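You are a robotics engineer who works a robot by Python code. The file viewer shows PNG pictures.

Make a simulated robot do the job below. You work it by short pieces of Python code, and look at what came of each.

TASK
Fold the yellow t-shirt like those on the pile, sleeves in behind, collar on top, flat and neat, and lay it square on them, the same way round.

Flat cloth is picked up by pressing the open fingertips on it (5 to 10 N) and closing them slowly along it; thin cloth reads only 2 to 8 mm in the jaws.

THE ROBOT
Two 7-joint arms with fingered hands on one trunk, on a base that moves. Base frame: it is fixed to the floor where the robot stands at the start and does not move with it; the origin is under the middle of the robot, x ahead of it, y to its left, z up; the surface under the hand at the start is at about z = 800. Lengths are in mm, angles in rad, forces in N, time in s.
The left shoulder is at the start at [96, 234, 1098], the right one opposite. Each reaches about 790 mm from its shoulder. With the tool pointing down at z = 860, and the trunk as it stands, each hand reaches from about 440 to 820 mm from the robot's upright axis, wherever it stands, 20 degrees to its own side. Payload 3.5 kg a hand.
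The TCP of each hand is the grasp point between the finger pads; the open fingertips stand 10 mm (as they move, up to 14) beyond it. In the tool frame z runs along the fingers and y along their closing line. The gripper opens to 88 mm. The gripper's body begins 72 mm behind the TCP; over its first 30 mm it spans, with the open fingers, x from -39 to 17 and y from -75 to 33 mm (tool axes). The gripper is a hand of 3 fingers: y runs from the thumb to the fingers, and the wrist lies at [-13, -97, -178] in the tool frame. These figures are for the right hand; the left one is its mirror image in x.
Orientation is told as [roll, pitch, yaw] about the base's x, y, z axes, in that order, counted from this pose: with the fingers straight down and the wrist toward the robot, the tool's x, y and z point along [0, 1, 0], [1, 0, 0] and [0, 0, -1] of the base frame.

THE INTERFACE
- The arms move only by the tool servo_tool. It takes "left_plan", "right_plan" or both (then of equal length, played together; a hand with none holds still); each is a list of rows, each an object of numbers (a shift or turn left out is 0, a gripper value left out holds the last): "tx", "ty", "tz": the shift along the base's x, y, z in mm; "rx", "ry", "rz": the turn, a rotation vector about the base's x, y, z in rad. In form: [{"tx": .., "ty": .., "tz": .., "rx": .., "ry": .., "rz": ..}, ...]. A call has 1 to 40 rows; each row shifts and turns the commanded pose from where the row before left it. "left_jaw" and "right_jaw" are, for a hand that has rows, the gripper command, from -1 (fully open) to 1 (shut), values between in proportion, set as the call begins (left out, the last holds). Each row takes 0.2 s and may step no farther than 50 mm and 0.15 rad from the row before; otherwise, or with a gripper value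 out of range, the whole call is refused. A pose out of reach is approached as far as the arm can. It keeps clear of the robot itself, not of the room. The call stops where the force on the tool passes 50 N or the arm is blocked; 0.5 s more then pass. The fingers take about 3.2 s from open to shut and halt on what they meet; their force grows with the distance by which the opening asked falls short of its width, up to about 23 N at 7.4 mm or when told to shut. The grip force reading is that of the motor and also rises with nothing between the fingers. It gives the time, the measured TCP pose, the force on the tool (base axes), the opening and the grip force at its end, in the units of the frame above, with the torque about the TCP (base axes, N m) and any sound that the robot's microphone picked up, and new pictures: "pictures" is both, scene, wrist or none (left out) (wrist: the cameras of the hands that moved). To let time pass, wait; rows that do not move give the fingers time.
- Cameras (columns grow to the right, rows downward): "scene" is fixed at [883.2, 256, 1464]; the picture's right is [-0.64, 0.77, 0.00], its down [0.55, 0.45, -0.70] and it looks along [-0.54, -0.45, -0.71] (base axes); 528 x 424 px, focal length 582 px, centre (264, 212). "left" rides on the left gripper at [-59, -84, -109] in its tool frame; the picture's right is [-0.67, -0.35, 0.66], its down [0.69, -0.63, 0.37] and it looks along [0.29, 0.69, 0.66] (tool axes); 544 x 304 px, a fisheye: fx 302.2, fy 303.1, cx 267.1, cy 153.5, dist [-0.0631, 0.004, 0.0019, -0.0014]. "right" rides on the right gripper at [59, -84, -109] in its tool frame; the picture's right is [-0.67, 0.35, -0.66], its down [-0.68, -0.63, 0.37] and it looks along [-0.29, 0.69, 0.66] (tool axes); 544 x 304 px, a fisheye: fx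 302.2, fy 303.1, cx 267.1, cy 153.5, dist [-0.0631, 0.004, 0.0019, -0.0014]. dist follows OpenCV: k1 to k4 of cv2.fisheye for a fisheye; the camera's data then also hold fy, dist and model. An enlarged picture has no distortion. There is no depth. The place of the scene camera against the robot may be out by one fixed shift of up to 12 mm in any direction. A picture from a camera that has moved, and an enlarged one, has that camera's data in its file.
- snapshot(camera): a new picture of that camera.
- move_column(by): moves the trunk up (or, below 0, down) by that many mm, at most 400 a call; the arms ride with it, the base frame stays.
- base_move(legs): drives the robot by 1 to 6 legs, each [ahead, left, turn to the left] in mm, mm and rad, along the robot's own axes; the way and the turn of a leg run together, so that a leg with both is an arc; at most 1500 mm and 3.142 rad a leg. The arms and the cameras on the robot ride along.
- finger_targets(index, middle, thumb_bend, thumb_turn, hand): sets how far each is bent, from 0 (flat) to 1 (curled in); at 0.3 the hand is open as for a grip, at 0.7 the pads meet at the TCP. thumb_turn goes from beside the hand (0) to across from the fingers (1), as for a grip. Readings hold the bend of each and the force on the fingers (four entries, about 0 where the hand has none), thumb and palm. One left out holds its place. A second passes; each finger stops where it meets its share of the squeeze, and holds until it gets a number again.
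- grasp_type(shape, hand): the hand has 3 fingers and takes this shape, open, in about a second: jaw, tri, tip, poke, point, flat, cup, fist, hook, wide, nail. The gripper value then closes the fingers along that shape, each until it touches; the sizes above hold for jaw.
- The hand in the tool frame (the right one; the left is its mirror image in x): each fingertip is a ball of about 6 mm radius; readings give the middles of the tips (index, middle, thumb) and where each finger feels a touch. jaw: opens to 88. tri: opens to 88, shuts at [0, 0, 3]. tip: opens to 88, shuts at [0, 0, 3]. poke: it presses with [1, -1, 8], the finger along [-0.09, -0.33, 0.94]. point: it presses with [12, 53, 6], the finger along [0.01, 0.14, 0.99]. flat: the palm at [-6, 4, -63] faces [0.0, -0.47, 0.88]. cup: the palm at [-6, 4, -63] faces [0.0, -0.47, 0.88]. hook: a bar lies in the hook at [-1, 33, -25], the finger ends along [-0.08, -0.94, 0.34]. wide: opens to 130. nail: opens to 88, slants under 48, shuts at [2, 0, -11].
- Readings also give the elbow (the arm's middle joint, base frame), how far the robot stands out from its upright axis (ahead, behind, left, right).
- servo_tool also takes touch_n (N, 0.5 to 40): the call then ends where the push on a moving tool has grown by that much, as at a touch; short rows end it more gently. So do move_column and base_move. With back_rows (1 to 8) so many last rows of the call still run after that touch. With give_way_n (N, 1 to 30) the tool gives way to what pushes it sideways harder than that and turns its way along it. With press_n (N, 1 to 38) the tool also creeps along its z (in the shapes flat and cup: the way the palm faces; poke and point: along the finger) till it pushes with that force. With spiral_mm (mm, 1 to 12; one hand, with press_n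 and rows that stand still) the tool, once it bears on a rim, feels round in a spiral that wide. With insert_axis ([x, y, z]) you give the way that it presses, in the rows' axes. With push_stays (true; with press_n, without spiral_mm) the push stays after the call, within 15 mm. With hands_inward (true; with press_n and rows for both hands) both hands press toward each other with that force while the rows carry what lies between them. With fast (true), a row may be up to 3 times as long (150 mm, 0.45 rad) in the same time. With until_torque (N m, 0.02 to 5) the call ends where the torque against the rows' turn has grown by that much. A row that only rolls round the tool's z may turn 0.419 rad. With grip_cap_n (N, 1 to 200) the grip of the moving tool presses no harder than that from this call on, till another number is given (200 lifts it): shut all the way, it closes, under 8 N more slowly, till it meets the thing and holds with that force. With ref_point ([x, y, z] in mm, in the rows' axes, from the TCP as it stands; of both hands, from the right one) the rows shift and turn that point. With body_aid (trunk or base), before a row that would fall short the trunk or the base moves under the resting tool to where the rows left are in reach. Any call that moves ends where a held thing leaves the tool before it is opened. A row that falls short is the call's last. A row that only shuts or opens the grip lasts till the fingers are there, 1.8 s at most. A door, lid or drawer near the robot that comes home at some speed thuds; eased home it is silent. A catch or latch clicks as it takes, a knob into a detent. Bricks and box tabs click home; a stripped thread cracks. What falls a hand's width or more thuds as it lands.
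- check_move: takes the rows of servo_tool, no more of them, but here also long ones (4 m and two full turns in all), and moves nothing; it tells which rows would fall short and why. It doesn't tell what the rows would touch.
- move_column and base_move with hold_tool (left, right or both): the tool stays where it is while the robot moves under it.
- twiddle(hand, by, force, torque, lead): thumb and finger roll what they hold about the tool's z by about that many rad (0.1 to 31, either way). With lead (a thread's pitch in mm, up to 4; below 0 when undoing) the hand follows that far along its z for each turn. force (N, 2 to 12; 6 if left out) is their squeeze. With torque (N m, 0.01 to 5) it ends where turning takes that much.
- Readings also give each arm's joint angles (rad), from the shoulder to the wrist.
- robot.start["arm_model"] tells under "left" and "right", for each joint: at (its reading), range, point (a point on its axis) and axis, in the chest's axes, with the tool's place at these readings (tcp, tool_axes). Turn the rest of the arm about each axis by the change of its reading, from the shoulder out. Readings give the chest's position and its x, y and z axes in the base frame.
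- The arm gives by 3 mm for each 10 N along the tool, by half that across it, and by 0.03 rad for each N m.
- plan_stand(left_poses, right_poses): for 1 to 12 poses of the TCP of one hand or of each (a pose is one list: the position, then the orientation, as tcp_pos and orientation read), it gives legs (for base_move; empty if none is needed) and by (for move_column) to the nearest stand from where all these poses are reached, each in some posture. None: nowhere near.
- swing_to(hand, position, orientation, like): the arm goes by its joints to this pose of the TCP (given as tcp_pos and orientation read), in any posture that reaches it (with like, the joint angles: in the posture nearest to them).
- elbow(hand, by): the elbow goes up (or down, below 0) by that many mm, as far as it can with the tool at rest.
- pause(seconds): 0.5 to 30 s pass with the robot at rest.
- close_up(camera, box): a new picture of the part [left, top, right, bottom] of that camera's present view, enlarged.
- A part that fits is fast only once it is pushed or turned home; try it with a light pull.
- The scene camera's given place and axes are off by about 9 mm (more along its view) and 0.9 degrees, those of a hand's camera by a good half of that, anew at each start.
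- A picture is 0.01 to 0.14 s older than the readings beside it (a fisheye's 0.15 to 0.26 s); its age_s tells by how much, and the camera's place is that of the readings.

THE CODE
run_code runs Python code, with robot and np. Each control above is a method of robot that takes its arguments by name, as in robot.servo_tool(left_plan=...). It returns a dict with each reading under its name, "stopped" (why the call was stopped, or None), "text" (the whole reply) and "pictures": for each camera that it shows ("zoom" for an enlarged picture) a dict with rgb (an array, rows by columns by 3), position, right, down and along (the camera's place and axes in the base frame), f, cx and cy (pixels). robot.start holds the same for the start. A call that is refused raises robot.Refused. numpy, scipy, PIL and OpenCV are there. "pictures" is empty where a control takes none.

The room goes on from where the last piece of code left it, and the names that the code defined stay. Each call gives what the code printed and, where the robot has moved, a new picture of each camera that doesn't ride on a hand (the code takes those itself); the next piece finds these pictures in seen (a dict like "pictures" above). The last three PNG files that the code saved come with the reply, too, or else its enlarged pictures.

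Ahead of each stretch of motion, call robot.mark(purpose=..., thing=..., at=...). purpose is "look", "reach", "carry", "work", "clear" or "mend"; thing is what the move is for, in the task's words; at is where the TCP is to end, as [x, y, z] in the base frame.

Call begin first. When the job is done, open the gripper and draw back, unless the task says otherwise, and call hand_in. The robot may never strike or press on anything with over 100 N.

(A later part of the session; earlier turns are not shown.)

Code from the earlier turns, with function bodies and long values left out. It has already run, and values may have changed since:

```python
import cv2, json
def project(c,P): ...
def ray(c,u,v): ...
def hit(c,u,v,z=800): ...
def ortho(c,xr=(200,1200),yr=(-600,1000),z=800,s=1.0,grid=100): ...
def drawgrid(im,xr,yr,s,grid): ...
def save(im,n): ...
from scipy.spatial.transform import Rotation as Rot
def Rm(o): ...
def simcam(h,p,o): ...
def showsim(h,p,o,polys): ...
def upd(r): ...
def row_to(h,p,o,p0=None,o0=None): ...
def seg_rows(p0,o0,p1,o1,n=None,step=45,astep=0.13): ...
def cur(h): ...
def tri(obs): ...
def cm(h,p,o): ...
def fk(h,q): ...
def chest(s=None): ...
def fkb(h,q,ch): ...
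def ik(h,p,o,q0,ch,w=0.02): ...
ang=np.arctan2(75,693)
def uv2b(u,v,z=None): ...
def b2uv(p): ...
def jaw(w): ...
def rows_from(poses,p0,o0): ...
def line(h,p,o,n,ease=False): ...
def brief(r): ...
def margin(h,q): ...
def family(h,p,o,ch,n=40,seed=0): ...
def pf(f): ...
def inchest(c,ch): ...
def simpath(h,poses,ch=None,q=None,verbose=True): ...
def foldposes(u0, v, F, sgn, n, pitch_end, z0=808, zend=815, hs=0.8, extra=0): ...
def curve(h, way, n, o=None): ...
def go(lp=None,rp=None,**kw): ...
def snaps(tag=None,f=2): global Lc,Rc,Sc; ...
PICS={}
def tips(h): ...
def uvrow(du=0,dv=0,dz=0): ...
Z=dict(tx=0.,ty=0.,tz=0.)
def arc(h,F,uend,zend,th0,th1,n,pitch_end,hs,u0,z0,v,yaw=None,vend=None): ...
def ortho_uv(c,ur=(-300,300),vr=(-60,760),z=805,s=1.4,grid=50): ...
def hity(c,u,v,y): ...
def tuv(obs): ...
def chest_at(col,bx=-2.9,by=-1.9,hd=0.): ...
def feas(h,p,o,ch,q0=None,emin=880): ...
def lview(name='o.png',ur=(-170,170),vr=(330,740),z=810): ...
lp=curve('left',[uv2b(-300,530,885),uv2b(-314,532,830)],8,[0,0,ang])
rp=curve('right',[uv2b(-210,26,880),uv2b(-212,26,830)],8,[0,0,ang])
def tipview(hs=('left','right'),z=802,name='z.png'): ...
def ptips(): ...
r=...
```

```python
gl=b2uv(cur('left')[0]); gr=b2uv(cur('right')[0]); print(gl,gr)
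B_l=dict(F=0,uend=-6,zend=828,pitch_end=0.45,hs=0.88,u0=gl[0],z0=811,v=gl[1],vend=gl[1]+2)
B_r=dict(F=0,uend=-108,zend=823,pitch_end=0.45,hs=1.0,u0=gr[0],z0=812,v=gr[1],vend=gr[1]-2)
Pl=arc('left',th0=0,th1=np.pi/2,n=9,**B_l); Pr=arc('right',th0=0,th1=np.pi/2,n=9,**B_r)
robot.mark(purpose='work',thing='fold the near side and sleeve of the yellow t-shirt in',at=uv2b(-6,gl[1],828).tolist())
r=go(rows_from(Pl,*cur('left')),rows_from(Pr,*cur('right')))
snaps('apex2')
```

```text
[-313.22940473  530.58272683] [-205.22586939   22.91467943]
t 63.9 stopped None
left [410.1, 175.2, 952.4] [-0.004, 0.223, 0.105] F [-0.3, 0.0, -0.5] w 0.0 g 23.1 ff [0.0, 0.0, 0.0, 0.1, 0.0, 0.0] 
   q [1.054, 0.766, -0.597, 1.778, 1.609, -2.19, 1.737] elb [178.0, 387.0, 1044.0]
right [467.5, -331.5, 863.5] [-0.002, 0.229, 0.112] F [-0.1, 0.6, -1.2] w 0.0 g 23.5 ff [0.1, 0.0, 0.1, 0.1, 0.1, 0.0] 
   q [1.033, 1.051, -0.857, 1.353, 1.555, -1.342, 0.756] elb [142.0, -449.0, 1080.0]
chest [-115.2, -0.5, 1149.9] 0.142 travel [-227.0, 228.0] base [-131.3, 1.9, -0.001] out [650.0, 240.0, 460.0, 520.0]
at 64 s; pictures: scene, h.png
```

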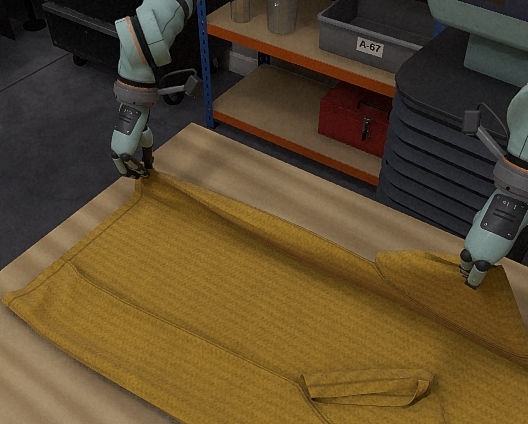

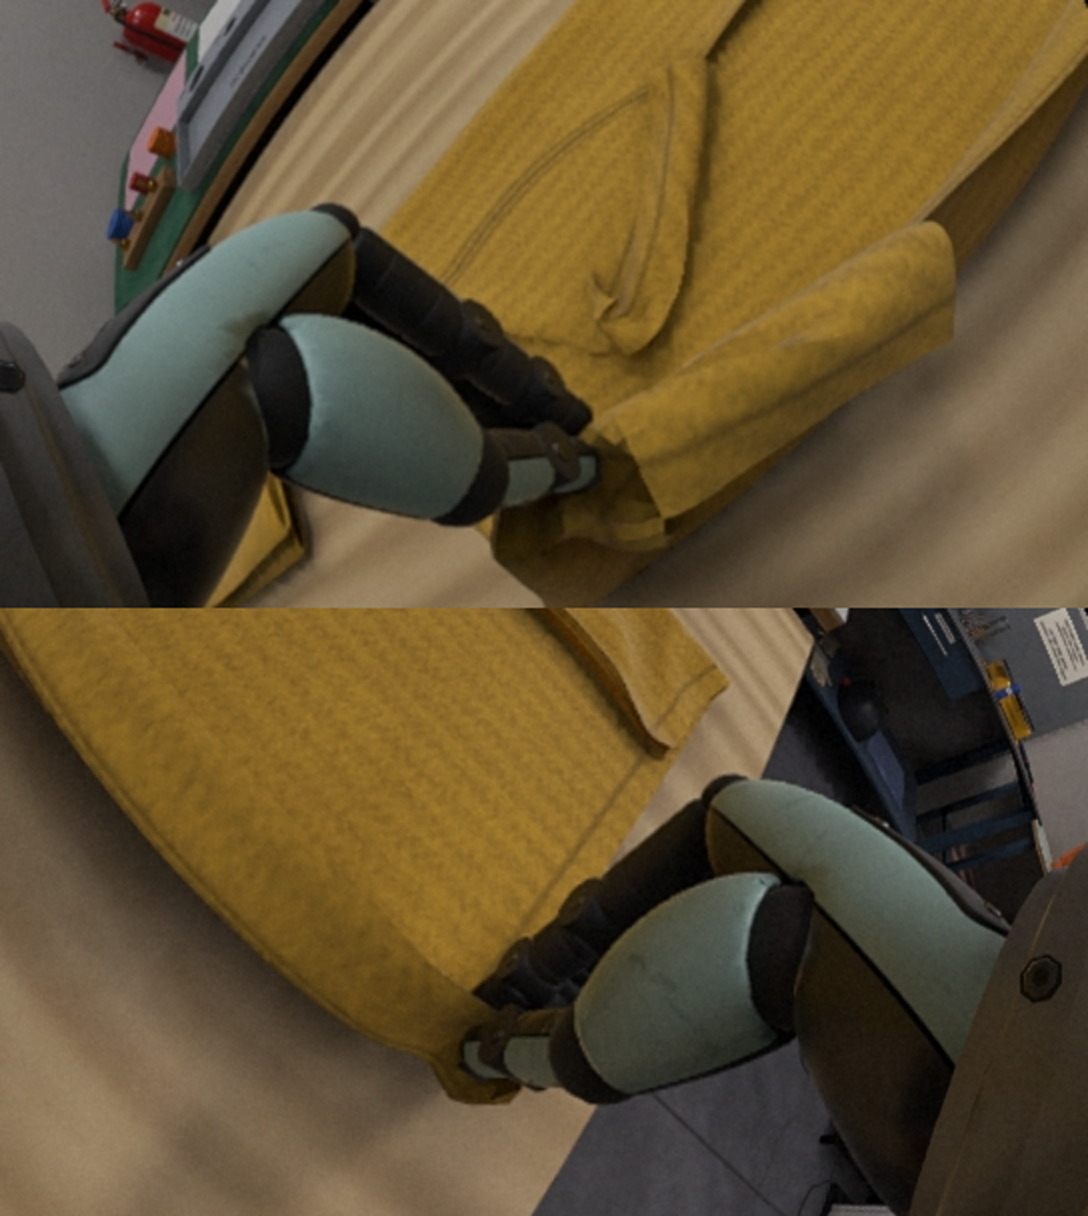

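```python
r=upd(robot.move_column(by=-120,hold_tool='both')); brief(r)
Pl=arc('left',th0=np.pi/2,th1=np.pi,n=10,**B_l); Pr=arc('right',th0=np.pi/2,th1=np.pi,n=10,**B_r)
r=go(rows_from(Pl,*cur('left')),rows_from(Pr,*cur('right')))
snaps('end2')
zd=robot.close_up(camera='scene',box=[0,150,528,424])['pictures']['zoom']
save(ortho_uv(Sc,ur=(-220,200),vr=(-40,700),z=808,s=1.5),'o.png')
```

```text
t 67.4 stopped None
left [409.4, 175.4, 953.8] [-0.002, 0.22, 0.105] F [-0.3, -0.5, -0.4] w 0.0 g 22.8 ff [0.0, 0.0, 0.1, 0.0, 0.1, 0.0] 
   q [1.56, 1.063, -0.663, 1.939, 2.196, -2.412, 2.096] elb [237.0, 415.0, 1023.0]
right [467.4, -331.4, 864.0] [-0.002, 0.227, 0.112] F [-1.7, -0.3, 0.0] w 0.0 g 23.0 ff [0.0, 0.0, 0.0, 0.1, 0.0, 0.0] 
   q [1.29, 1.372, -0.745, 1.679, 1.857, -1.63, 0.988] elb [162.0, -487.0, 1016.0]
chest [-63.6, -0.5, 1019.8] 0.317 travel [-107.0, 348.0] base [-131.4, 1.9, -0.001] out [650.0, 240.0, 490.0, 560.0]
t 70.2 stopped None
left [563.4, 192.9, 827.2] [0.004, 0.452, 0.108] F [-0.9, -0.5, -0.3] w 0.0 g 22.3 ff [0.1, 0.1, 0.0, 0.1, 0.1, 0.1] 
   q [1.541, 0.586, -0.525, 0.913, 1.576, -2.138, 1.25] elb [286.0, 298.0, 959.0]
right [516.4, -327.3, 822.4] [0.0, 0.449, 0.108] F [-1.3, 0.7, 0.1] w 0.0 g 23.3 ff [0.1, 0.1, 0.1, 0.1, 0.0, 0.1] 
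   q [1.461, 1.084, -0.866, 1.197, 1.937, -1.843, 0.873] elb [230.0, -425.1, 993.0]
chest [-61.2, -0.4, 1016.1] 0.324 travel [-107.0, 348.0] base [-131.3, 1.9, -0.001] out [760.0, 240.0, 370.0, 490.0]
at 70 s; pictures: scene, h.png, o.png
```

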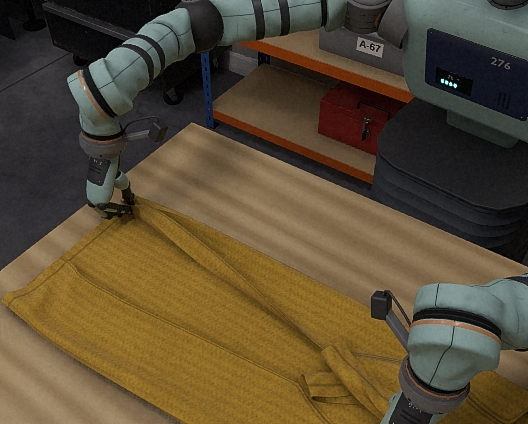

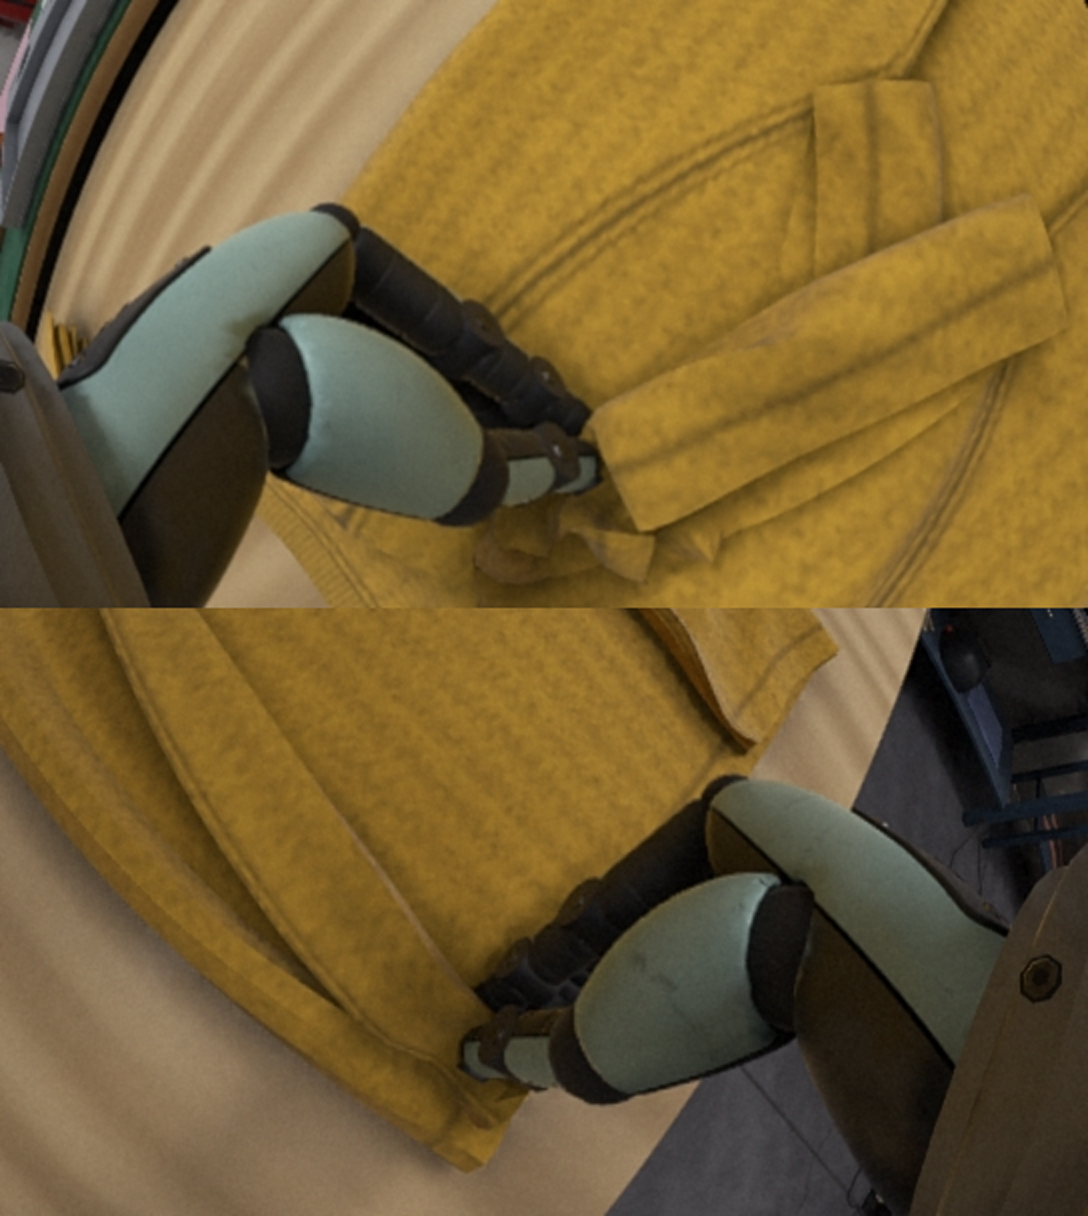

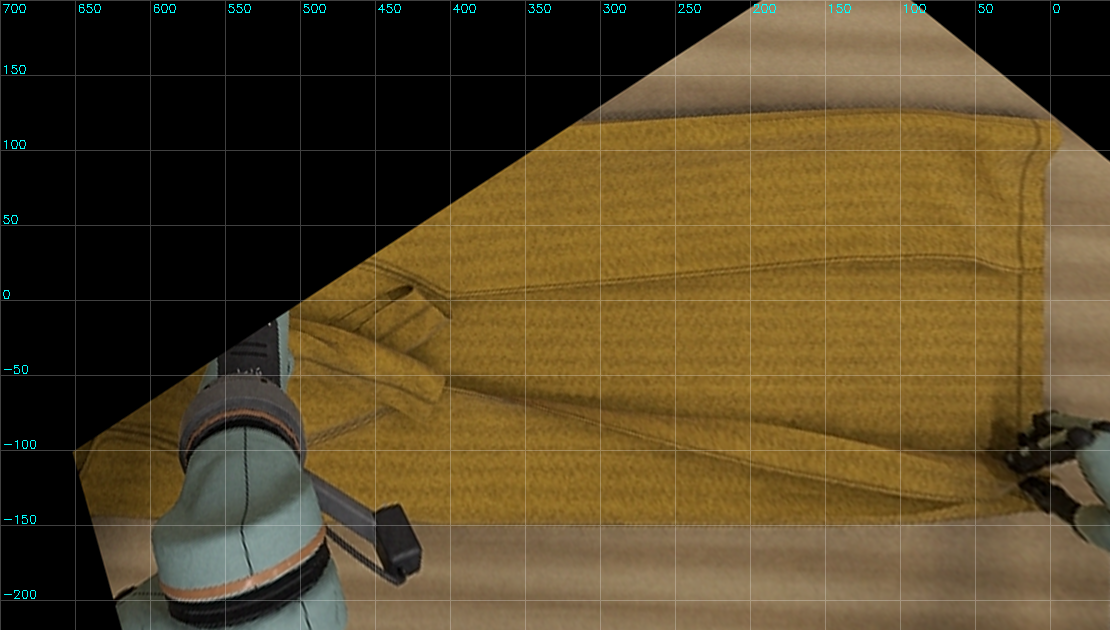

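```python
robot.mark(purpose='clear',thing='near side of the yellow t-shirt',at=uv2b(0,532,835).tolist())
r=go([uvrow(1,0,1.2)]*6,[uvrow(1,0,1.2)]*6,left_jaw=jaw(30),right_jaw=jaw(30))
ptips(); snaps('rel2')
zd=robot.close_up(camera='scene',box=[260,290,460,424])['pictures']['zoom']; save(cv2.resize(zd['rgb'],None,fx=1.6,fy=1.6,interpolation=cv2.INTER_CUBIC),'z1.png')
save(ortho_uv(Sc,ur=(-220,200),vr=(-40,700),z=808,s=1.5),'o.png')
```

```text
t 72.5 stopped None
left [568.5, 193.4, 833.0] [0.004, 0.452, 0.11] F [-0.3, -0.7, -0.4] w 28.5 g 0.0 ff [0.0, 0.0, 0.0, 0.1, 0.0, 0.1] 
   q [1.569, 0.578, -0.525, 0.866, 1.566, -2.129, 1.225] elb [289.0, 293.0, 966.0]
right [521.2, -326.5, 829.1] [0.0, 0.449, 0.108] F [-1.0, -0.3, -0.9] w 30.3 g 0.1 ff [0.0, 0.0, 0.0, 0.1, 0.0, 0.1] 
   q [1.485, 1.072, -0.867, 1.168, 1.943, -1.859, 0.867] elb [234.0, -421.1, 996.0]
chest [-60.7, -0.5, 1016.0] 0.324 travel [-107.0, 348.0] base [-131.3, 1.9, -0.001] out [760.0, 240.0, 370.0, 490.0]
left [[17.0, 528.0, 821.0], [18.0, 542.0, 821.0], [-20.0, 533.0, 840.0]]
right [[-85.0, 26.0, 817.0], [-85.0, 11.0, 817.0], [-123.0, 20.0, 837.0]]
at 72 s; pictures: scene, h.png, z1.png, o.png
```

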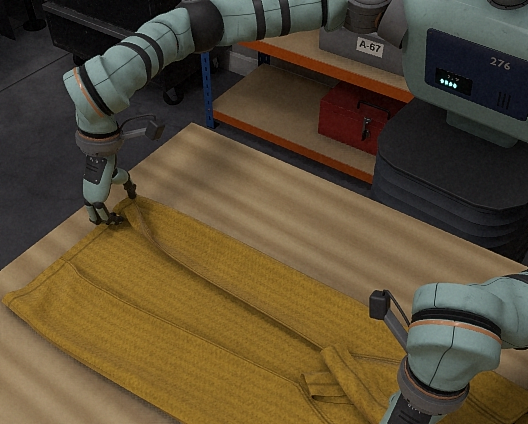

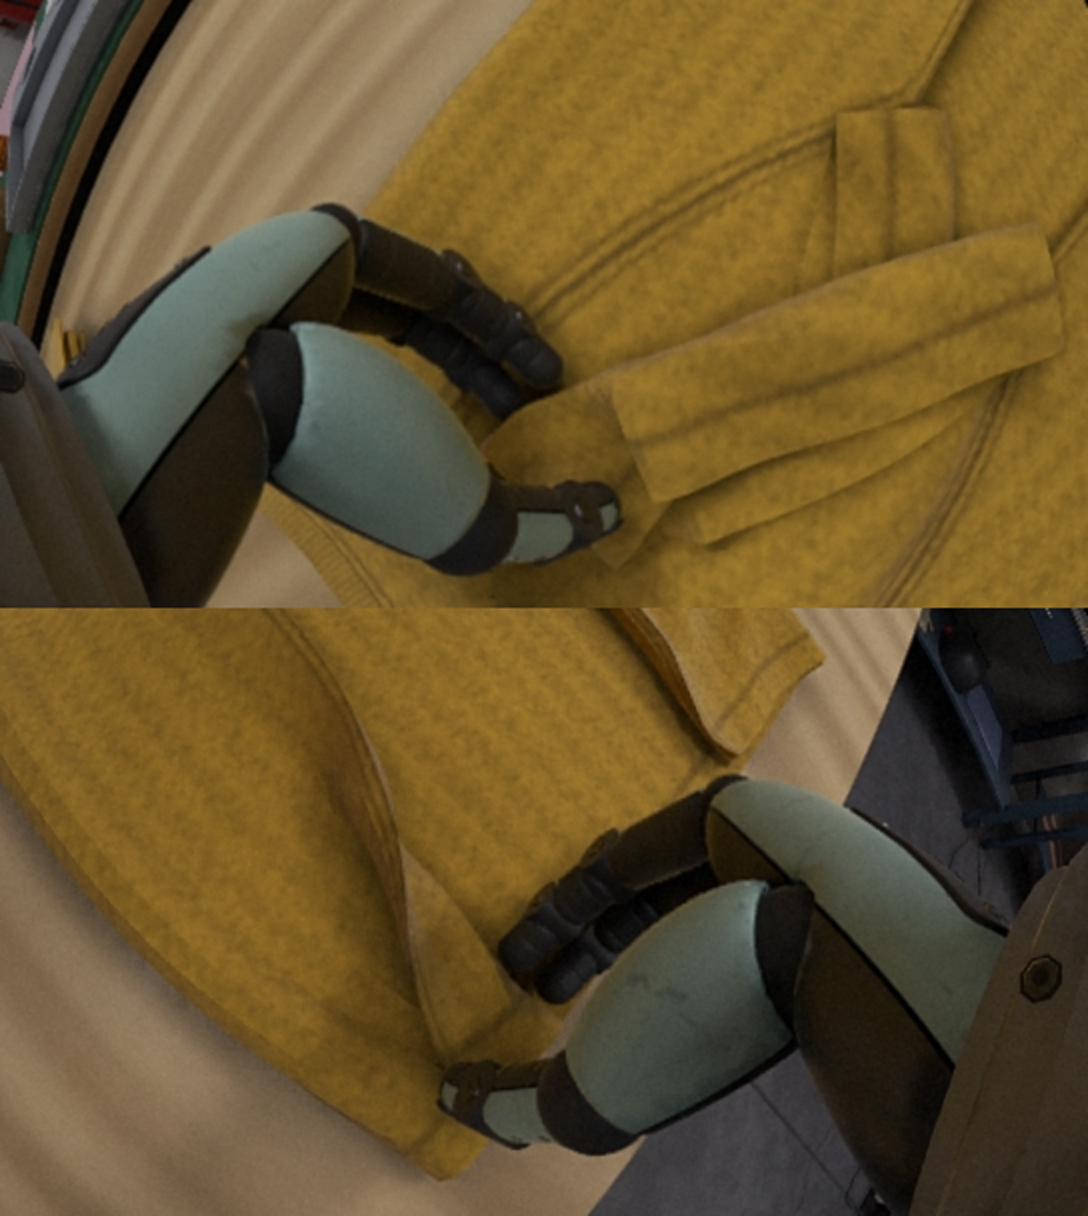

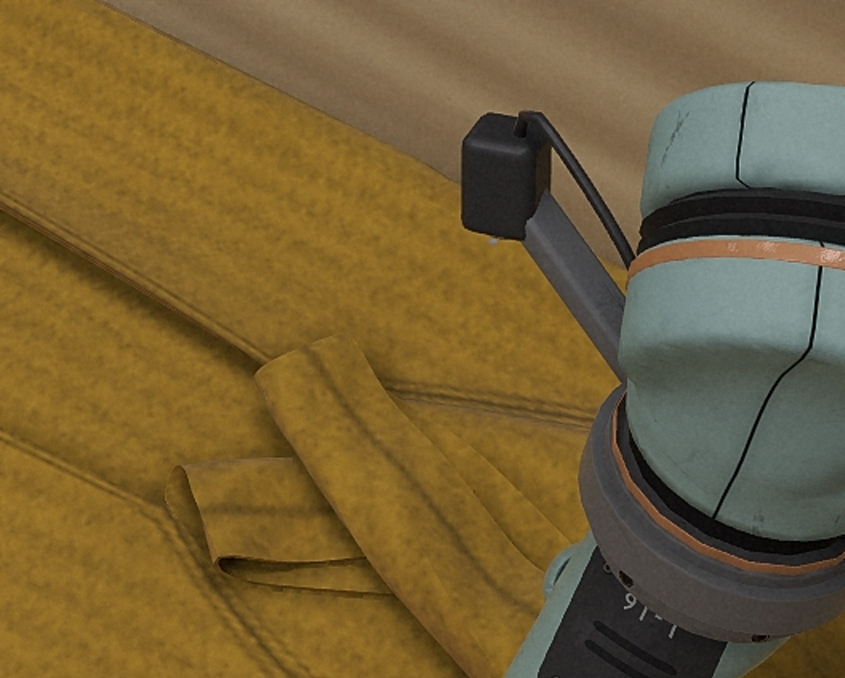

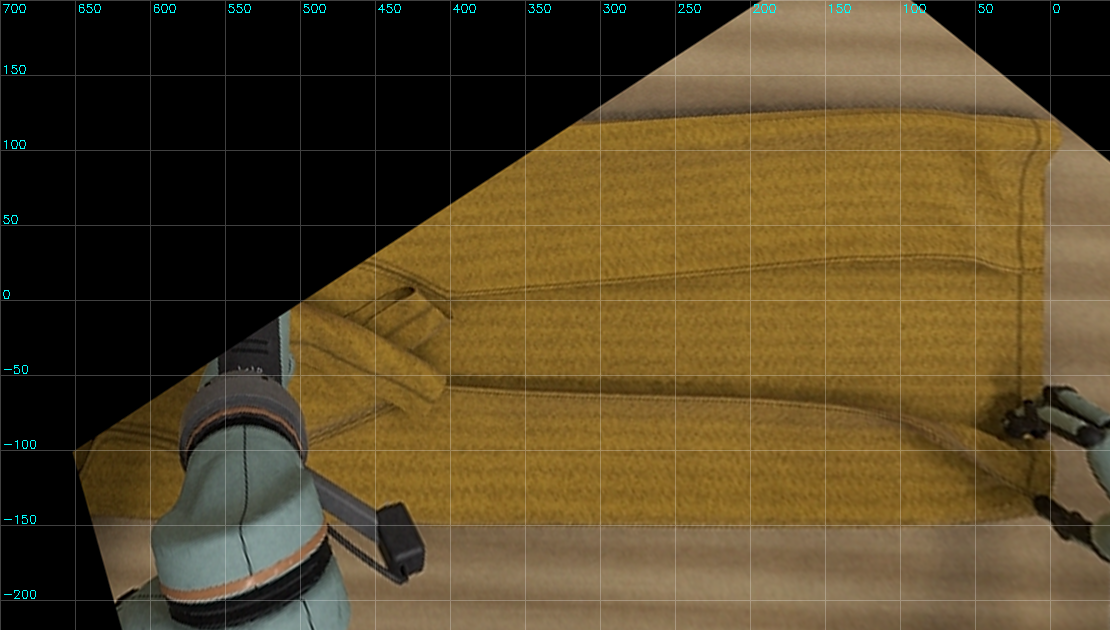

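```python
zl=robot.close_up(camera='left',box=[230,40,544,300])['pictures']['zoom']; save(cv2.resize(zl['rgb'],None,fx=2,fy=2,interpolation=cv2.INTER_CUBIC),'z1.png')
ims=[]
for z in (812,820,828):
    ims.append(np.vstack([ortho_uv(c,ur=(-110,50),vr=(370,590),z=z,s=2,grid=50) for c in (zl,PICS['end2'][0],zd)]))
save(np.hstack(ims),'o.png')
```

```text
at 72 s; pictures: z1.png, o.png
```

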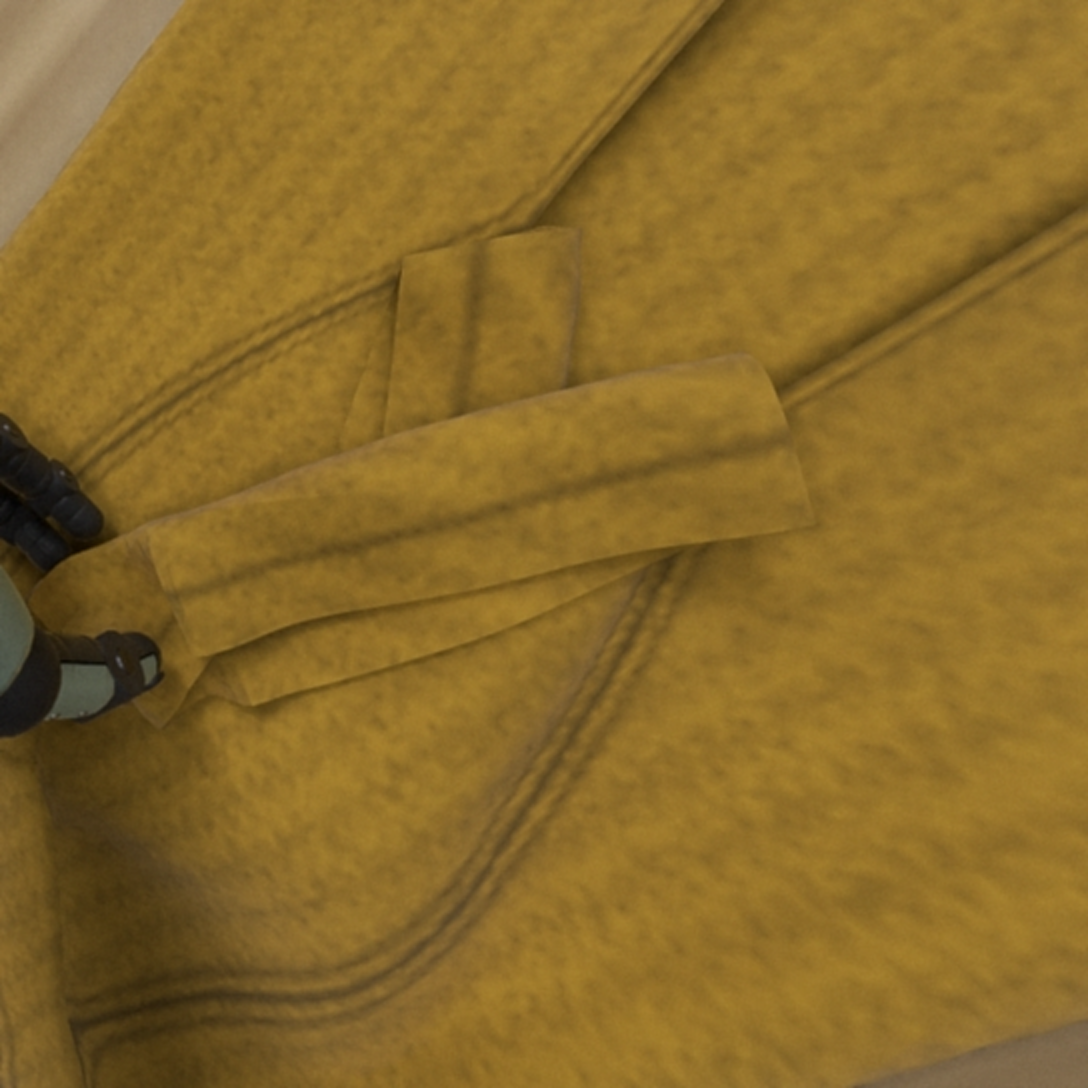

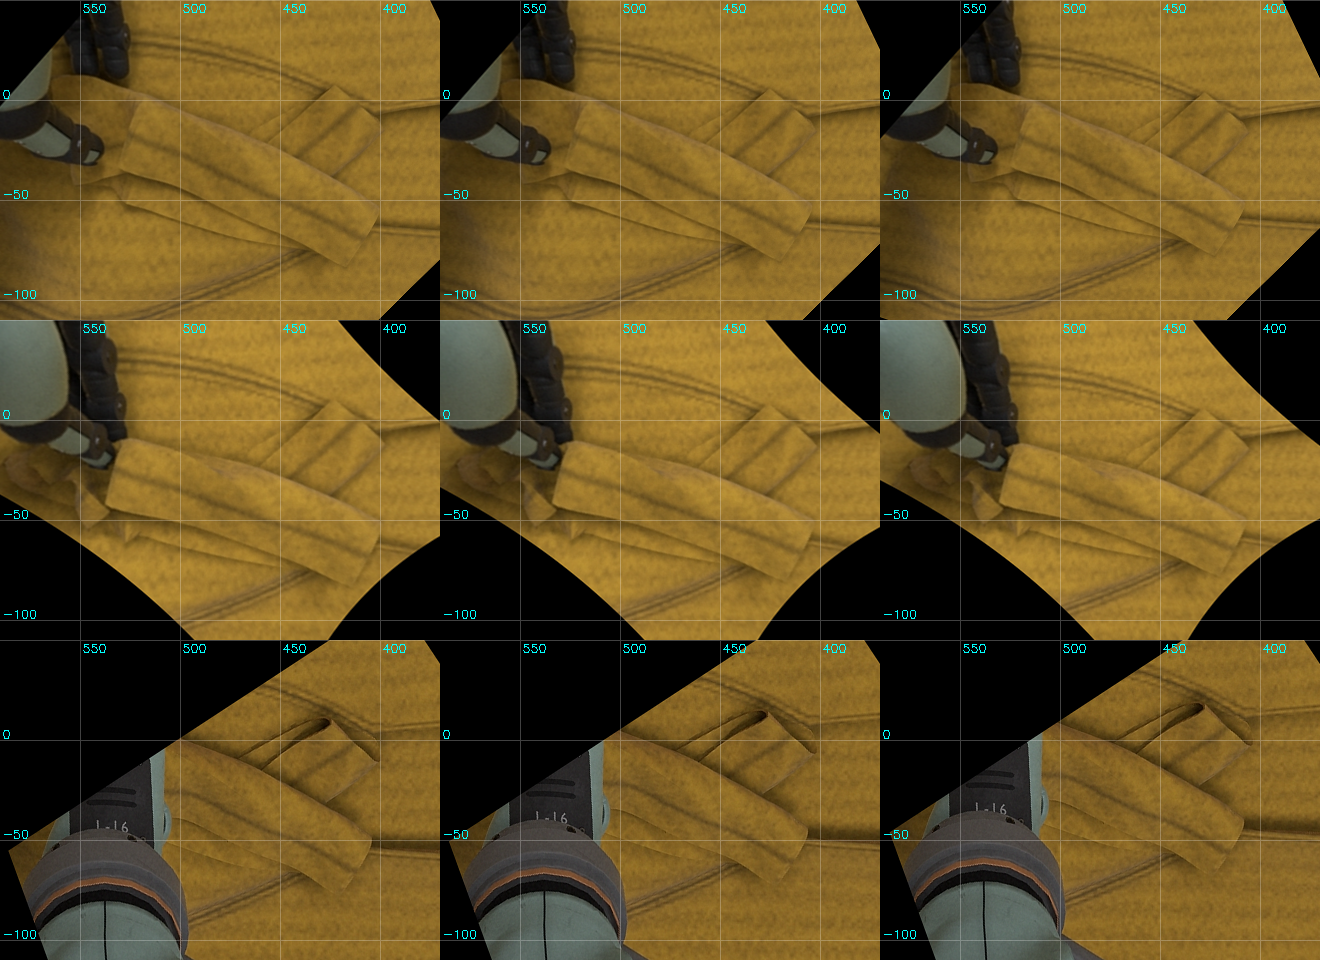

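```python
gl=b2uv(cur('left')[0]); gr=b2uv(cur('right')[0]); print(gl,gr)
Pr=[(uv2b(u,gr[1]+dv,z),[0,p,ang]) for u,dv,z,p in ((-104,0,827,0.33),(-104,0,824,0.2),(-100,0,822,0.08),(-90,0,821,0),(-75,0,820,0),(-58,0,820,0),(-42,0,820,0),(-28,0,822,0),(-20,0,838,0),(-22,0,868,0),(-32,0,900,0),(-45,0,925,0))]
Pl=[(uv2b(u,gl[1]+dv,z),[0,p,ang]) for u,dv,z,p in ((9,0,835,0.43),(16,0,840,0.41),(20,0,850,0.39),(20,2,866,0.37),(16,5,888,0.35),(10,9,912,0.33),(3,14,936,0.31),(-4,19,958,0.3),(-11,24,976,0.3),(-17,28,990,0.3),(-21,31,998,0.3),(-24,33,1002,0.3))]
robot.mark(purpose='clear',thing='near side of the yellow t-shirt',at=uv2b(-24,566,1002).tolist())
r=go(rows_from(Pl,*cur('left')),rows_from(Pr,*cur('right')))
snaps('after2')
save(np.vstack([ortho_uv(c,ur=(-190,170),vr=(-40,760),z=808,s=1.3) for c in (Sc,Lc,Rc)]),'o.png')
```

```text
[2.92663349e-01 5.32459646e+02] [-102.67232814   20.66719706]
t 75.3 stopped None
left [541.1, 224.0, 1002.3] [-0.004, 0.298, 0.108] F [-0.2, -1.0, -0.9] w 28.5 g 0.0 ff [0.0, 0.1, 0.0, 0.1, 0.1, 0.0] 
   q [1.751, 0.787, -0.506, 1.107, 1.943, -2.505, 1.546] elb [281.0, 335.0, 1041.0]
right [578.4, -319.4, 925.2] [0.003, 0.002, 0.11] F [-1.3, -1.4, 0.2] w 30.3 g 0.0 ff [0.0, 0.0, 0.0, 0.0, 0.1, 0.0] 
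   q [1.494, 1.136, -0.695, 1.299, 1.665, -1.562, 0.792] elb [223.0, -435.0, 1012.0]
chest [-61.2, -0.3, 1016.1] 0.324 travel [-107.0, 348.0] base [-131.3, 1.9, -0.001] out [760.0, 240.0, 410.0, 510.0]
at 75 s; pictures: scene, h.png, o.png
```

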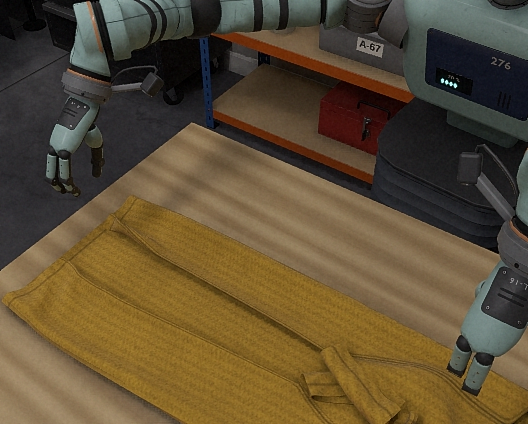

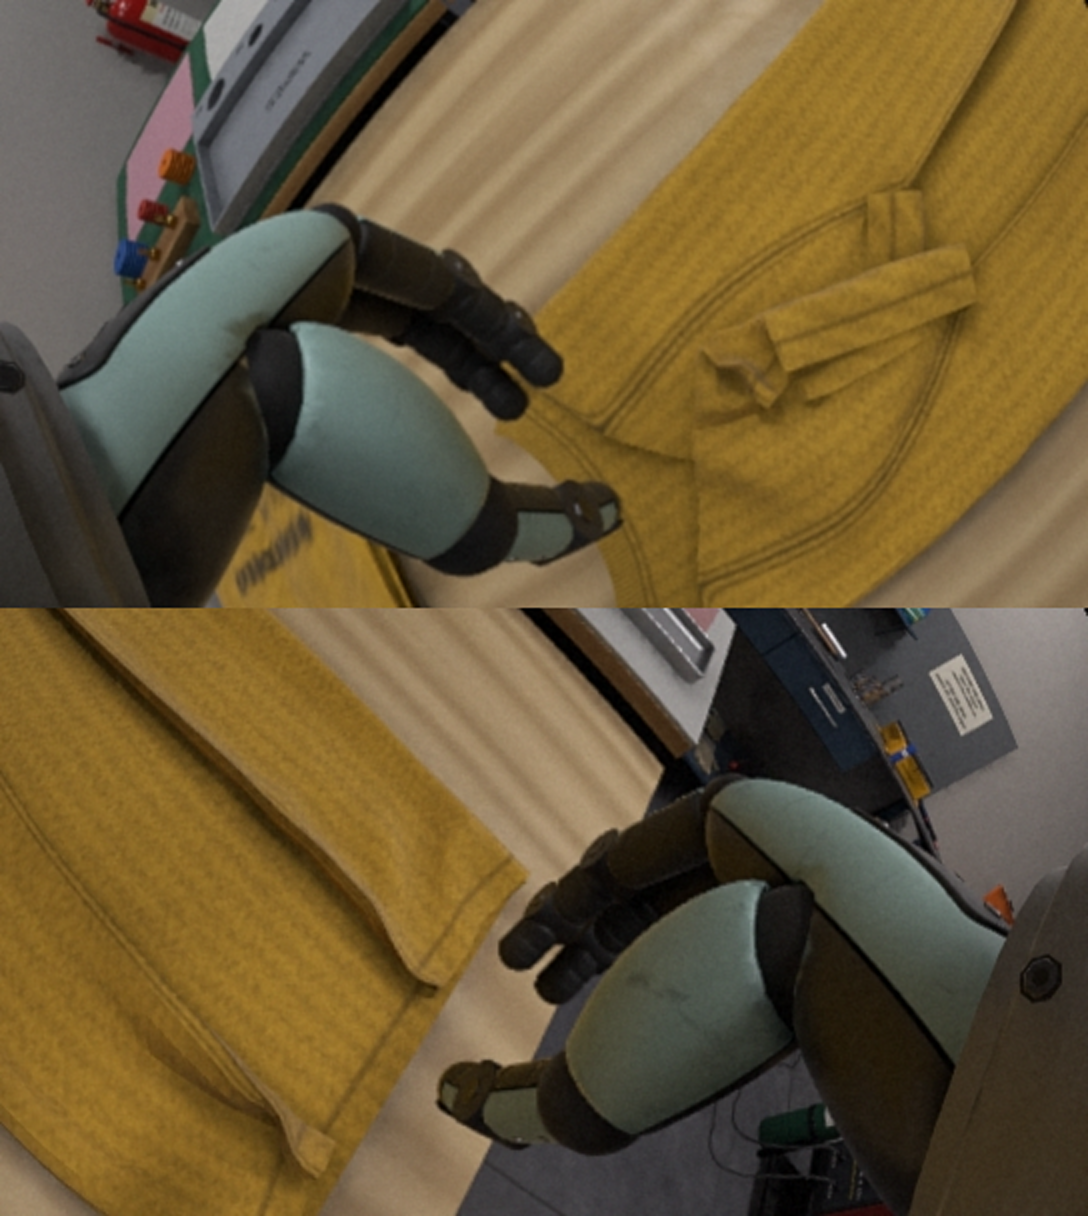

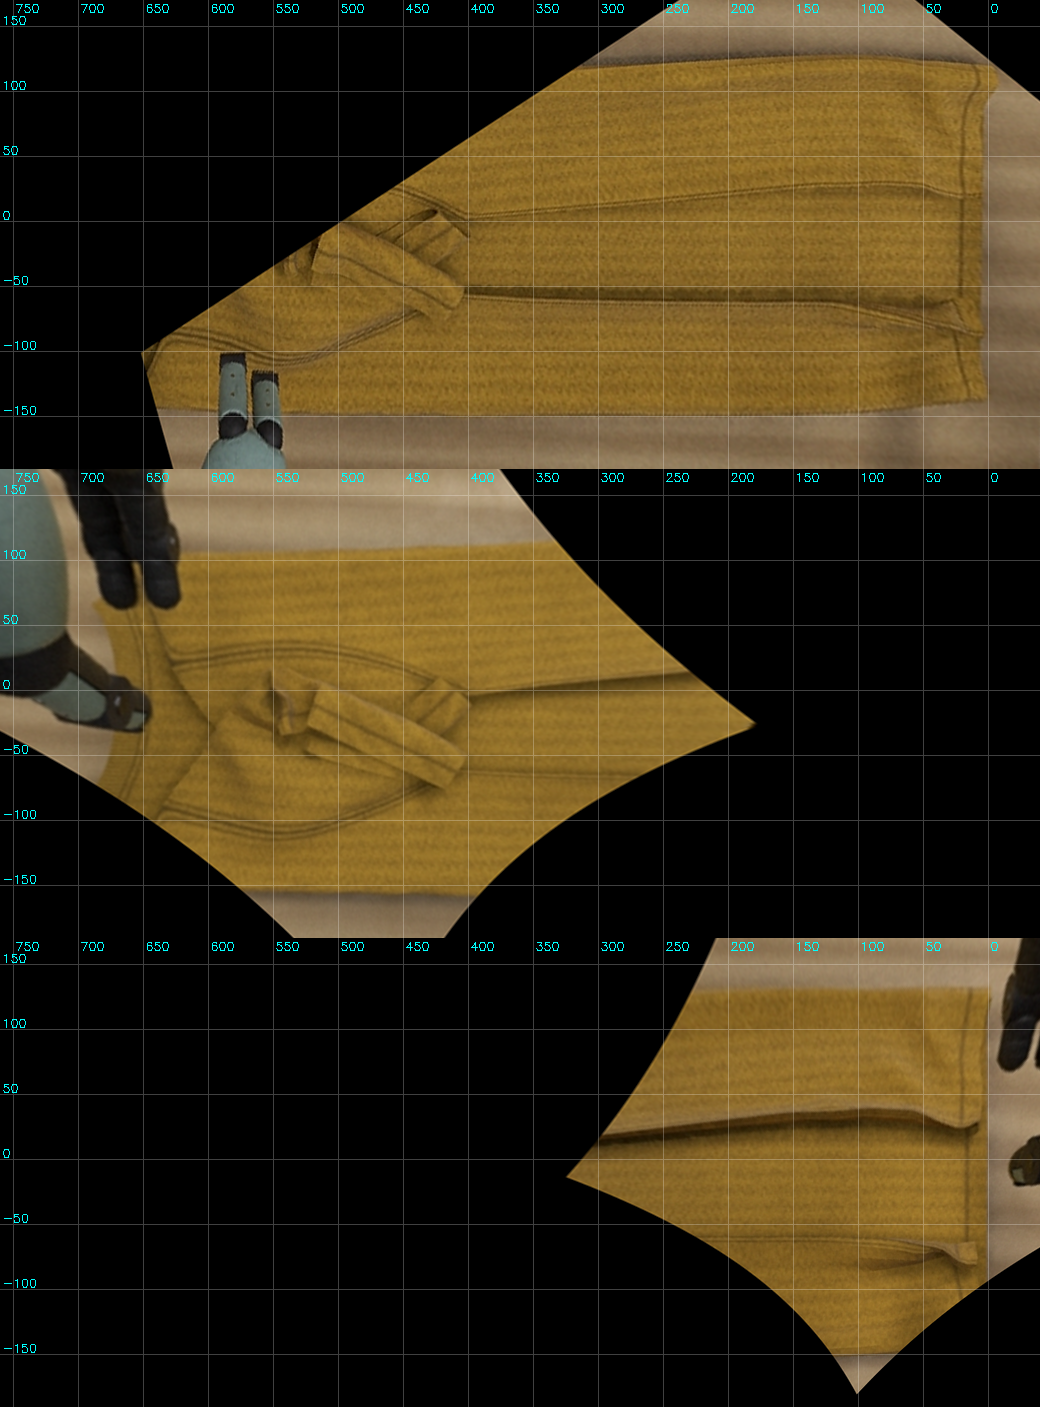

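```python
TB=np.array([[-160,123.6,896.6,0.52],[-90,82.3,986.4,0.369],[-60,67,1021.5,0.315],[0,38,1091,0.215],[55,13.3,1148.7,0.143]])
co=[np.polyfit(TB[:,0],TB[:,i],2) for i in(1,2,3)]
D=np.pi/180
def stand(ub,vb,hd,col):
    b=uv2b(ub,vb); return chest_at(col,b[0],b[1],ang+hd*D)
def best(h,p,o,ch):
    bst=None
    for s in ([1.3,0.9,-0.6,1.4,1.5,-1.8,1.2],[1.0,0.4,0.2,1.4,0.6,-1.8,0.0],[1.7,0.9,-1.2,1.2,1.8,-1.4,2.2],[1.5,0.9,-0.7,1.2,1.5,-1.6,-0.5]):
        q,e,ea=ik(h,np.array(p,float),o,np.array(s),ch,w=0.01)
        sc=(round(e+100*ea),-margin(h,q))
        if bst is None or sc<bst[0]: bst=(sc,q)
    q=bst[1]; pts=fkb(h,q,ch)[2]
    return f"{h[0]} err{bst[0][0]} m{margin(h,q):.2f} q{q.round(1)} elb{pts[3].round()}"
for st_ in ((-625,150,-35,-70),(-625,80,-25,-90),(-610,0,-15,-110),(-625,220,-45,-70)):
    ch=stand(*st_); print(st_,uv2b(*st_[:2]).round())
    print('  ',best('left',uv2b(104,33,812),[0,0,ang-90*D],ch))
    print('  ',best('right',uv2b(-130,33,812),[0,0,ang-90*D],ch))
    print('  ',best('right',uv2b(-130,33,812),[0,0,ang+90*D],ch))
for st_ in ((-625,680,-35,-70),(-625,600,-25,-90),(-610,500,-15,-110),(-625,720,-45,-70)):
    ch=stand(*st_); print(st_,uv2b(*st_[:2]).round())
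    print('  end',best('left',uv2b(100,622,835),[0,-0.45,ang-90*D],ch))
    print('  end',best('right',uv2b(-140,622,835),[0,-0.45,ang-90*D],ch))
    print('  pick',best('left',uv2b(85,355,815),[0,0,ang-70*D],ch))
    print('  pick',best('right',uv2b(-125,355,815),[0,0,ang-85*D],ch))
```

```text
(-625, 150, -35, -70) [ -12. -254.]
   l err0 m0.97 q[ 1.1  0.9 -0.1  1.2  1.9 -1.8 -0.2] elb[493. -58. 895.]
   r err0 m0.03 q[ 2.5 -0.3 -2.   0.8  2.7 -1.9  3. ] elb[ 265. -401. 1083.]
   r err0 m0.45 q[ 1.6  0.  -0.8  1.1  2.1 -1.8 -0.4] elb[ 281. -565.  929.]
(-625, 80, -25, -90) [  -4. -324.]
   l err0 m0.89 q[ 1.3  0.8 -0.2  1.2  2.  -2.  -0.2] elb[485. -84. 882.]
   r err18 m0.03 q[ 2.7 -0.2 -2.1  1.1  2.8 -1.7  3. ] elb[ 293. -436. 1114.]
   r err0 m0.62 q[ 1.7  0.2 -0.9  1.4  2.1 -1.6 -0.1] elb[ 347. -630.  909.]
(-610, 0, -15, -110) [  19. -402.]
   l err0 m0.76 q[ 1.4  0.8 -0.2  1.2  2.1 -2.1 -0.1] elb[ 484. -107.  865.]
   r err47 m0.03 q[ 2.9 -0.  -2.1  1.3  2.8 -1.6  3. ] elb[ 329. -483. 1136.]
   r err0 m0.74 q[ 1.7  0.3 -0.9  1.6  2.  -1.6  0.2] elb[ 433. -671.  897.]
(-625, 220, -45, -70) [ -20. -185.]
   l err0 m0.99 q[ 1.   1.  -0.   1.2  1.9 -1.8 -0.1] elb[508. -37. 893.]
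   r err0 m0.05 q[ 2.2 -0.3 -1.5  0.6  2.1 -2.2  2.9] elb[ 236. -385. 1027.]
   r err0 m0.22 q[ 1.8 -0.2 -0.6  0.6  2.1 -2.  -0.7] elb[ 236. -471.  961.]
(-625, 680, -35, -70) [-69. 273.]
  end l err0 m0.79 q[ 0.9  0.8  0.4  1.3  2.1 -1.9 -0.4] elb[395. 497. 832.]
  end r err67 m0.03 q[ 2.7 -0.4 -2.   0.9  2.7 -2.   3. ] elb[ 176.  169. 1117.]
  pick l err0 m0.77 q[ 1.7  0.7 -1.   0.8  1.8 -1.2  0.1] elb[452. 335. 981.]
  pick r err0 m0.13 q[ 2.2  0.3 -1.8  1.3  2.1 -1.9  2.9] elb[ 221.  -73. 1091.]
(-625, 600, -25, -90) [-60. 193.]
  end l err0 m0.67 q[ 1.   0.8  0.3  1.2  2.2 -2.  -0.3] elb[394. 470. 830.]
  end r err73 m0.03 q[ 2.8 -0.4 -2.1  0.9  2.8 -2.   3. ] elb[ 201.  135. 1099.]
  pick l err0 m0.92 q[ 1.7  0.7 -1.   1.   1.8 -1.3  0.2] elb[452. 332. 959.]
  pick r err0 m0.03 q[ 2.5  0.4 -2.1  1.5  2.4 -1.7  3. ] elb[ 264.  -77. 1150.]
(-610, 500, -15, -110) [-35.  95.]
  end l err0 m0.53 q[ 1.2  0.7  0.3  1.2  2.3 -2.3 -0.2] elb[400. 420. 822.]
  end r err98 m0.03 q[ 2.8 -0.4 -2.   0.8  2.8 -2.1  3. ] elb[ 242.   83. 1073.]
  pick l err0 m1.03 q[ 1.7  0.7 -0.9  1.2  1.8 -1.4  0.2] elb[456. 330. 931.]
  pick r err0 m0.03 q[ 2.9  0.2 -2.3  1.7  2.7 -1.5  3. ] elb[ 286.  -65. 1181.]
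(-625, 720, -45, -70) [-73. 313.]
  end l err0 m0.80 q[ 0.7  0.8  0.6  1.4  2.1 -2.  -0.3] elb[402. 494. 817.]
  end r err75 m0.03 q[ 2.7 -0.4 -1.8  1.   2.4 -2.   3. ] elb[ 154.  164. 1109.]
  pick l err0 m0.92 q[ 1.6  0.9 -1.   1.   1.7 -1.2  0.2] elb[473. 352. 980.]
  pick r err0 m0.36 q[ 2.1  0.1 -1.6  1.   1.9 -2.   2.6] elb[ 178.  -30. 1038.]
at 75 s; pictures: none, as the robot has not moved
```

```python
PA=2.7*D
def ori(yaw,tilt,ax):  # yaw about z, then tilt about the horizontal axis ax (fingers swing to the left-hand normal of ax)
    R=Rot.from_rotvec(np.r_[ax,0]*tilt).as_matrix()@Rot.from_euler('z',yaw).as_matrix()
    return Rot.from_matrix(R).as_euler('xyz')
PX=np.array([np.cos(PA),np.sin(PA)]); PY=np.array([-np.sin(PA),np.cos(PA)]); PC=np.array([668.,617.])
def pb(a,b,z): return np.r_[PC+a*PX+b*PY,z]
print(b2uv(pb(171,0,0)),b2uv(pb(-171,0,0)),b2uv(pb(171,110,0)),b2uv(pb(171,-110,0)))
for st_ in ((-590,830,3,-50),(-590,780,6,-50),(-540,780,6,-70)):
    ch=stand(*st_); print(st_,uv2b(*st_[:2]).round())
    for a in (130,160):
        print(' ',a,best('left',pb(a,105,1160),ori(PA,-1.1,PY),ch))
        for yw,t in ((0,1.1),(90,1.5),(135,1.8),(180,2.0)):
            print(' ',a,yw,best('right',pb(a,-105,1160),ori(PA+yw*D,-t,PY),ch))
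    print('  fin',best('left',pb(-160,105,870),ori(PA,-0.5,PY),ch))
    for yw,t in ((0,0.5),(90,0.6),(135,0.8),(180,1.0)):
        print('  fin',yw,best('right',pb(-160,-105,870),ori(PA+yw*D,-t,PY),ch))
```

```text
[315.47830319 932.52440805] [-25.89222354 953.2647908 ] [ 322.14918653 1042.32194589] [308.80741985 822.72687021]
(-590, 830, 3, -50) [-50. 426.]
  130 l err0 m0.70 q[ 2.   0.7 -1.3  0.7  0.1 -0.4  1.7] elb[ 311.  781. 1106.]
  130 0 r err0 m0.59 q[ 2.2  0.4 -1.8  0.6  0.6 -0.9  2. ] elb[ 382.  311. 1135.]
  130 90 r err0 m0.61 q[ 2.   0.5 -1.1  0.6  1.6 -0.4 -1.4] elb[ 402.  259. 1105.]
  130 135 r err0 m0.58 q[ 2.   0.5 -1.   0.6  1.2 -0.7 -1.7] elb[ 397.  284. 1109.]
  130 180 r err3 m0.17 q[ 2.2  0.2 -1.3  0.2  1.  -0.9 -1.9] elb[ 361.  371. 1112.]
  160 l err9 m0.16 q[ 2.   0.5 -1.3  0.2  0.1 -0.1  1.5] elb[ 331.  704. 1100.]
  160 0 r err14 m0.16 q[ 2.1  0.2 -1.5  0.2  0.3 -0.6  1.7] elb[ 372.  356. 1100.]
  160 90 r err14 m0.16 q[ 2.1  0.4 -1.   0.2  2.2 -0.4 -2.1] elb[ 386.  317. 1114.]
  160 135 r err15 m0.16 q[ 2.1  0.3 -1.2  0.2  1.6 -0.5 -2.2] elb[ 378.  334. 1119.]
  160 180 r err28 m0.16 q[ 2.1  0.2 -1.5  0.2  1.1 -0.7 -2. ] elb[ 366.  363. 1107.]
  fin l err0 m0.31 q[ 0.7  0.3  0.   2.2  0.7 -1.7  0.7] elb[149. 767. 764.]
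  fin 0 r err0 m0.51 q[ 1.2  0.4 -0.8  2.   0.7 -2.3  2. ] elb[350. 226. 853.]
  fin 90 r err0 m0.55 q[ 1.   0.1 -0.2  1.9  1.2 -2.  -0.2] elb[310. 252. 811.]
  fin 135 r err0 m0.69 q[ 1.4  0.6 -0.7  1.8  1.6 -1.9 -0.6] elb[391. 186. 930.]
  fin 180 r err0 m0.77 q[ 1.7  0.6 -1.1  1.7  1.9 -2.1 -0.9] elb[ 411.  227. 1016.]
(-590, 780, 6, -50) [-45. 376.]
  130 l err0 m0.48 q[ 2.   0.6 -1.2  0.5  0.2 -0.2  1.4] elb[ 309.  727. 1097.]
  130 0 r err0 m0.44 q[ 2.2  0.3 -1.9  0.5  0.7 -0.9  1.9] elb[ 383.  311. 1127.]
  130 90 r err0 m0.59 q[ 2.1  0.5 -1.3  0.6  1.5 -0.3 -1.2] elb[ 411.  241. 1119.]
  130 135 r err0 m0.50 q[ 2.1  0.4 -1.1  0.5  1.1 -0.7 -1.7] elb[ 403.  274. 1114.]
  130 180 r err11 m0.16 q[ 2.2  0.2 -1.4  0.2  1.  -0.9 -1.9] elb[ 365.  348. 1111.]
  160 l err23 m0.16 q[ 2.   0.5 -1.2  0.2  1.8  0.  -0.3] elb[ 321.  679. 1098.]
  160 0 r err20 m0.16 q[ 2.1  0.2 -1.5  0.2  0.4 -0.7  1.8] elb[ 378.  333. 1099.]
  160 90 r err14 m0.16 q[ 2.1  0.3 -1.1  0.2  2.1 -0.4 -2. ] elb[ 394.  296. 1114.]
  160 135 r err18 m0.16 q[ 2.1  0.3 -1.3  0.2  1.6 -0.5 -2. ] elb[ 385.  312. 1118.]
  160 180 r err35 m0.16 q[ 2.1  0.2 -1.5  0.2  1.1 -0.8 -1.9] elb[ 372.  339. 1106.]
  fin l err0 m0.37 q[ 0.7  0.4  0.1  2.1  0.8 -1.6  0.7] elb[135. 752. 774.]
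  fin 0 r err0 m0.48 q[ 1.2  0.3 -0.8  1.9  0.6 -2.4  2. ] elb[361. 226. 853.]
  fin 90 r err0 m0.59 q[ 1.3  0.6 -0.7  1.9  1.2 -1.5  0.1] elb[398. 142. 910.]
  fin 135 r err0 m0.75 q[ 1.4  0.5 -0.8  1.8  1.6 -1.9 -0.5] elb[411. 179. 938.]
  fin 180 r err0 m0.76 q[ 1.7  0.5 -1.2  1.6  1.9 -2.1 -0.8] elb[ 423.  227. 1018.]
(-540, 780, 6, -70) [  5. 381.]
  130 l err0 m1.06 q[ 1.7  0.8 -0.6  1.1  0.5 -0.6  0.9] elb[ 347.  793. 1014.]
  130 0 r err0 m0.89 q[ 2.   0.5 -1.   1.   0.3 -1.3  1.7] elb[ 476.  254. 1063.]
  130 90 r err0 m1.00 q[ 2.   0.7 -1.   1.1  1.  -0.7 -0.7] elb[ 482.  193. 1076.]
  130 135 r err0 m0.97 q[ 2.   0.6 -0.9  1.1  1.  -1.1 -1.3] elb[ 479.  226. 1078.]
  130 180 r err0 m0.82 q[ 2.1  0.4 -1.2  0.9  0.9 -1.4 -1.5] elb[ 459.  282. 1103.]
  160 l err0 m0.82 q[ 2.   0.8 -1.3  0.9  0.3 -0.4  1.5] elb[ 344.  780. 1089.]
  160 0 r err0 m0.78 q[ 2.   0.4 -1.1  0.8  0.2 -1.1  1.7] elb[ 468.  275. 1075.]
  160 90 r err0 m0.86 q[ 2.   0.6 -0.9  0.9  1.1 -0.6 -0.9] elb[ 480.  219. 1078.]
  160 135 r err0 m0.80 q[ 2.1  0.5 -1.1  0.8  1.1 -0.9 -1.4] elb[ 471.  245. 1097.]
  160 180 r err0 m0.52 q[ 2.2  0.3 -1.3  0.6  0.9 -1.2 -1.7] elb[ 443.  315. 1107.]
  fin l err0 m0.13 q[ 0.6  0.4  0.1  2.4  0.9 -1.9  0.8] elb[179. 755. 739.]
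  fin 0 r err0 m0.20 q[ 0.9 -0.2 -0.6  2.1 -0.  -2.2  1.3] elb[292. 311. 756.]
  fin 90 r err0 m0.39 q[ 1.1  0.1 -0.3  2.1  1.2 -2.3  0.2] elb[381. 247. 788.]
  fin 135 r err0 m0.54 q[ 1.4  0.4 -0.6  2.   1.7 -2.3 -0.2] elb[454. 214. 875.]
  fin 180 r err0 m0.68 q[ 1.9  0.5 -1.2  1.8  2.  -2.1 -0.6] elb[ 483.  234. 1035.]
at 75 s; pictures: none, as the robot has not moved
```

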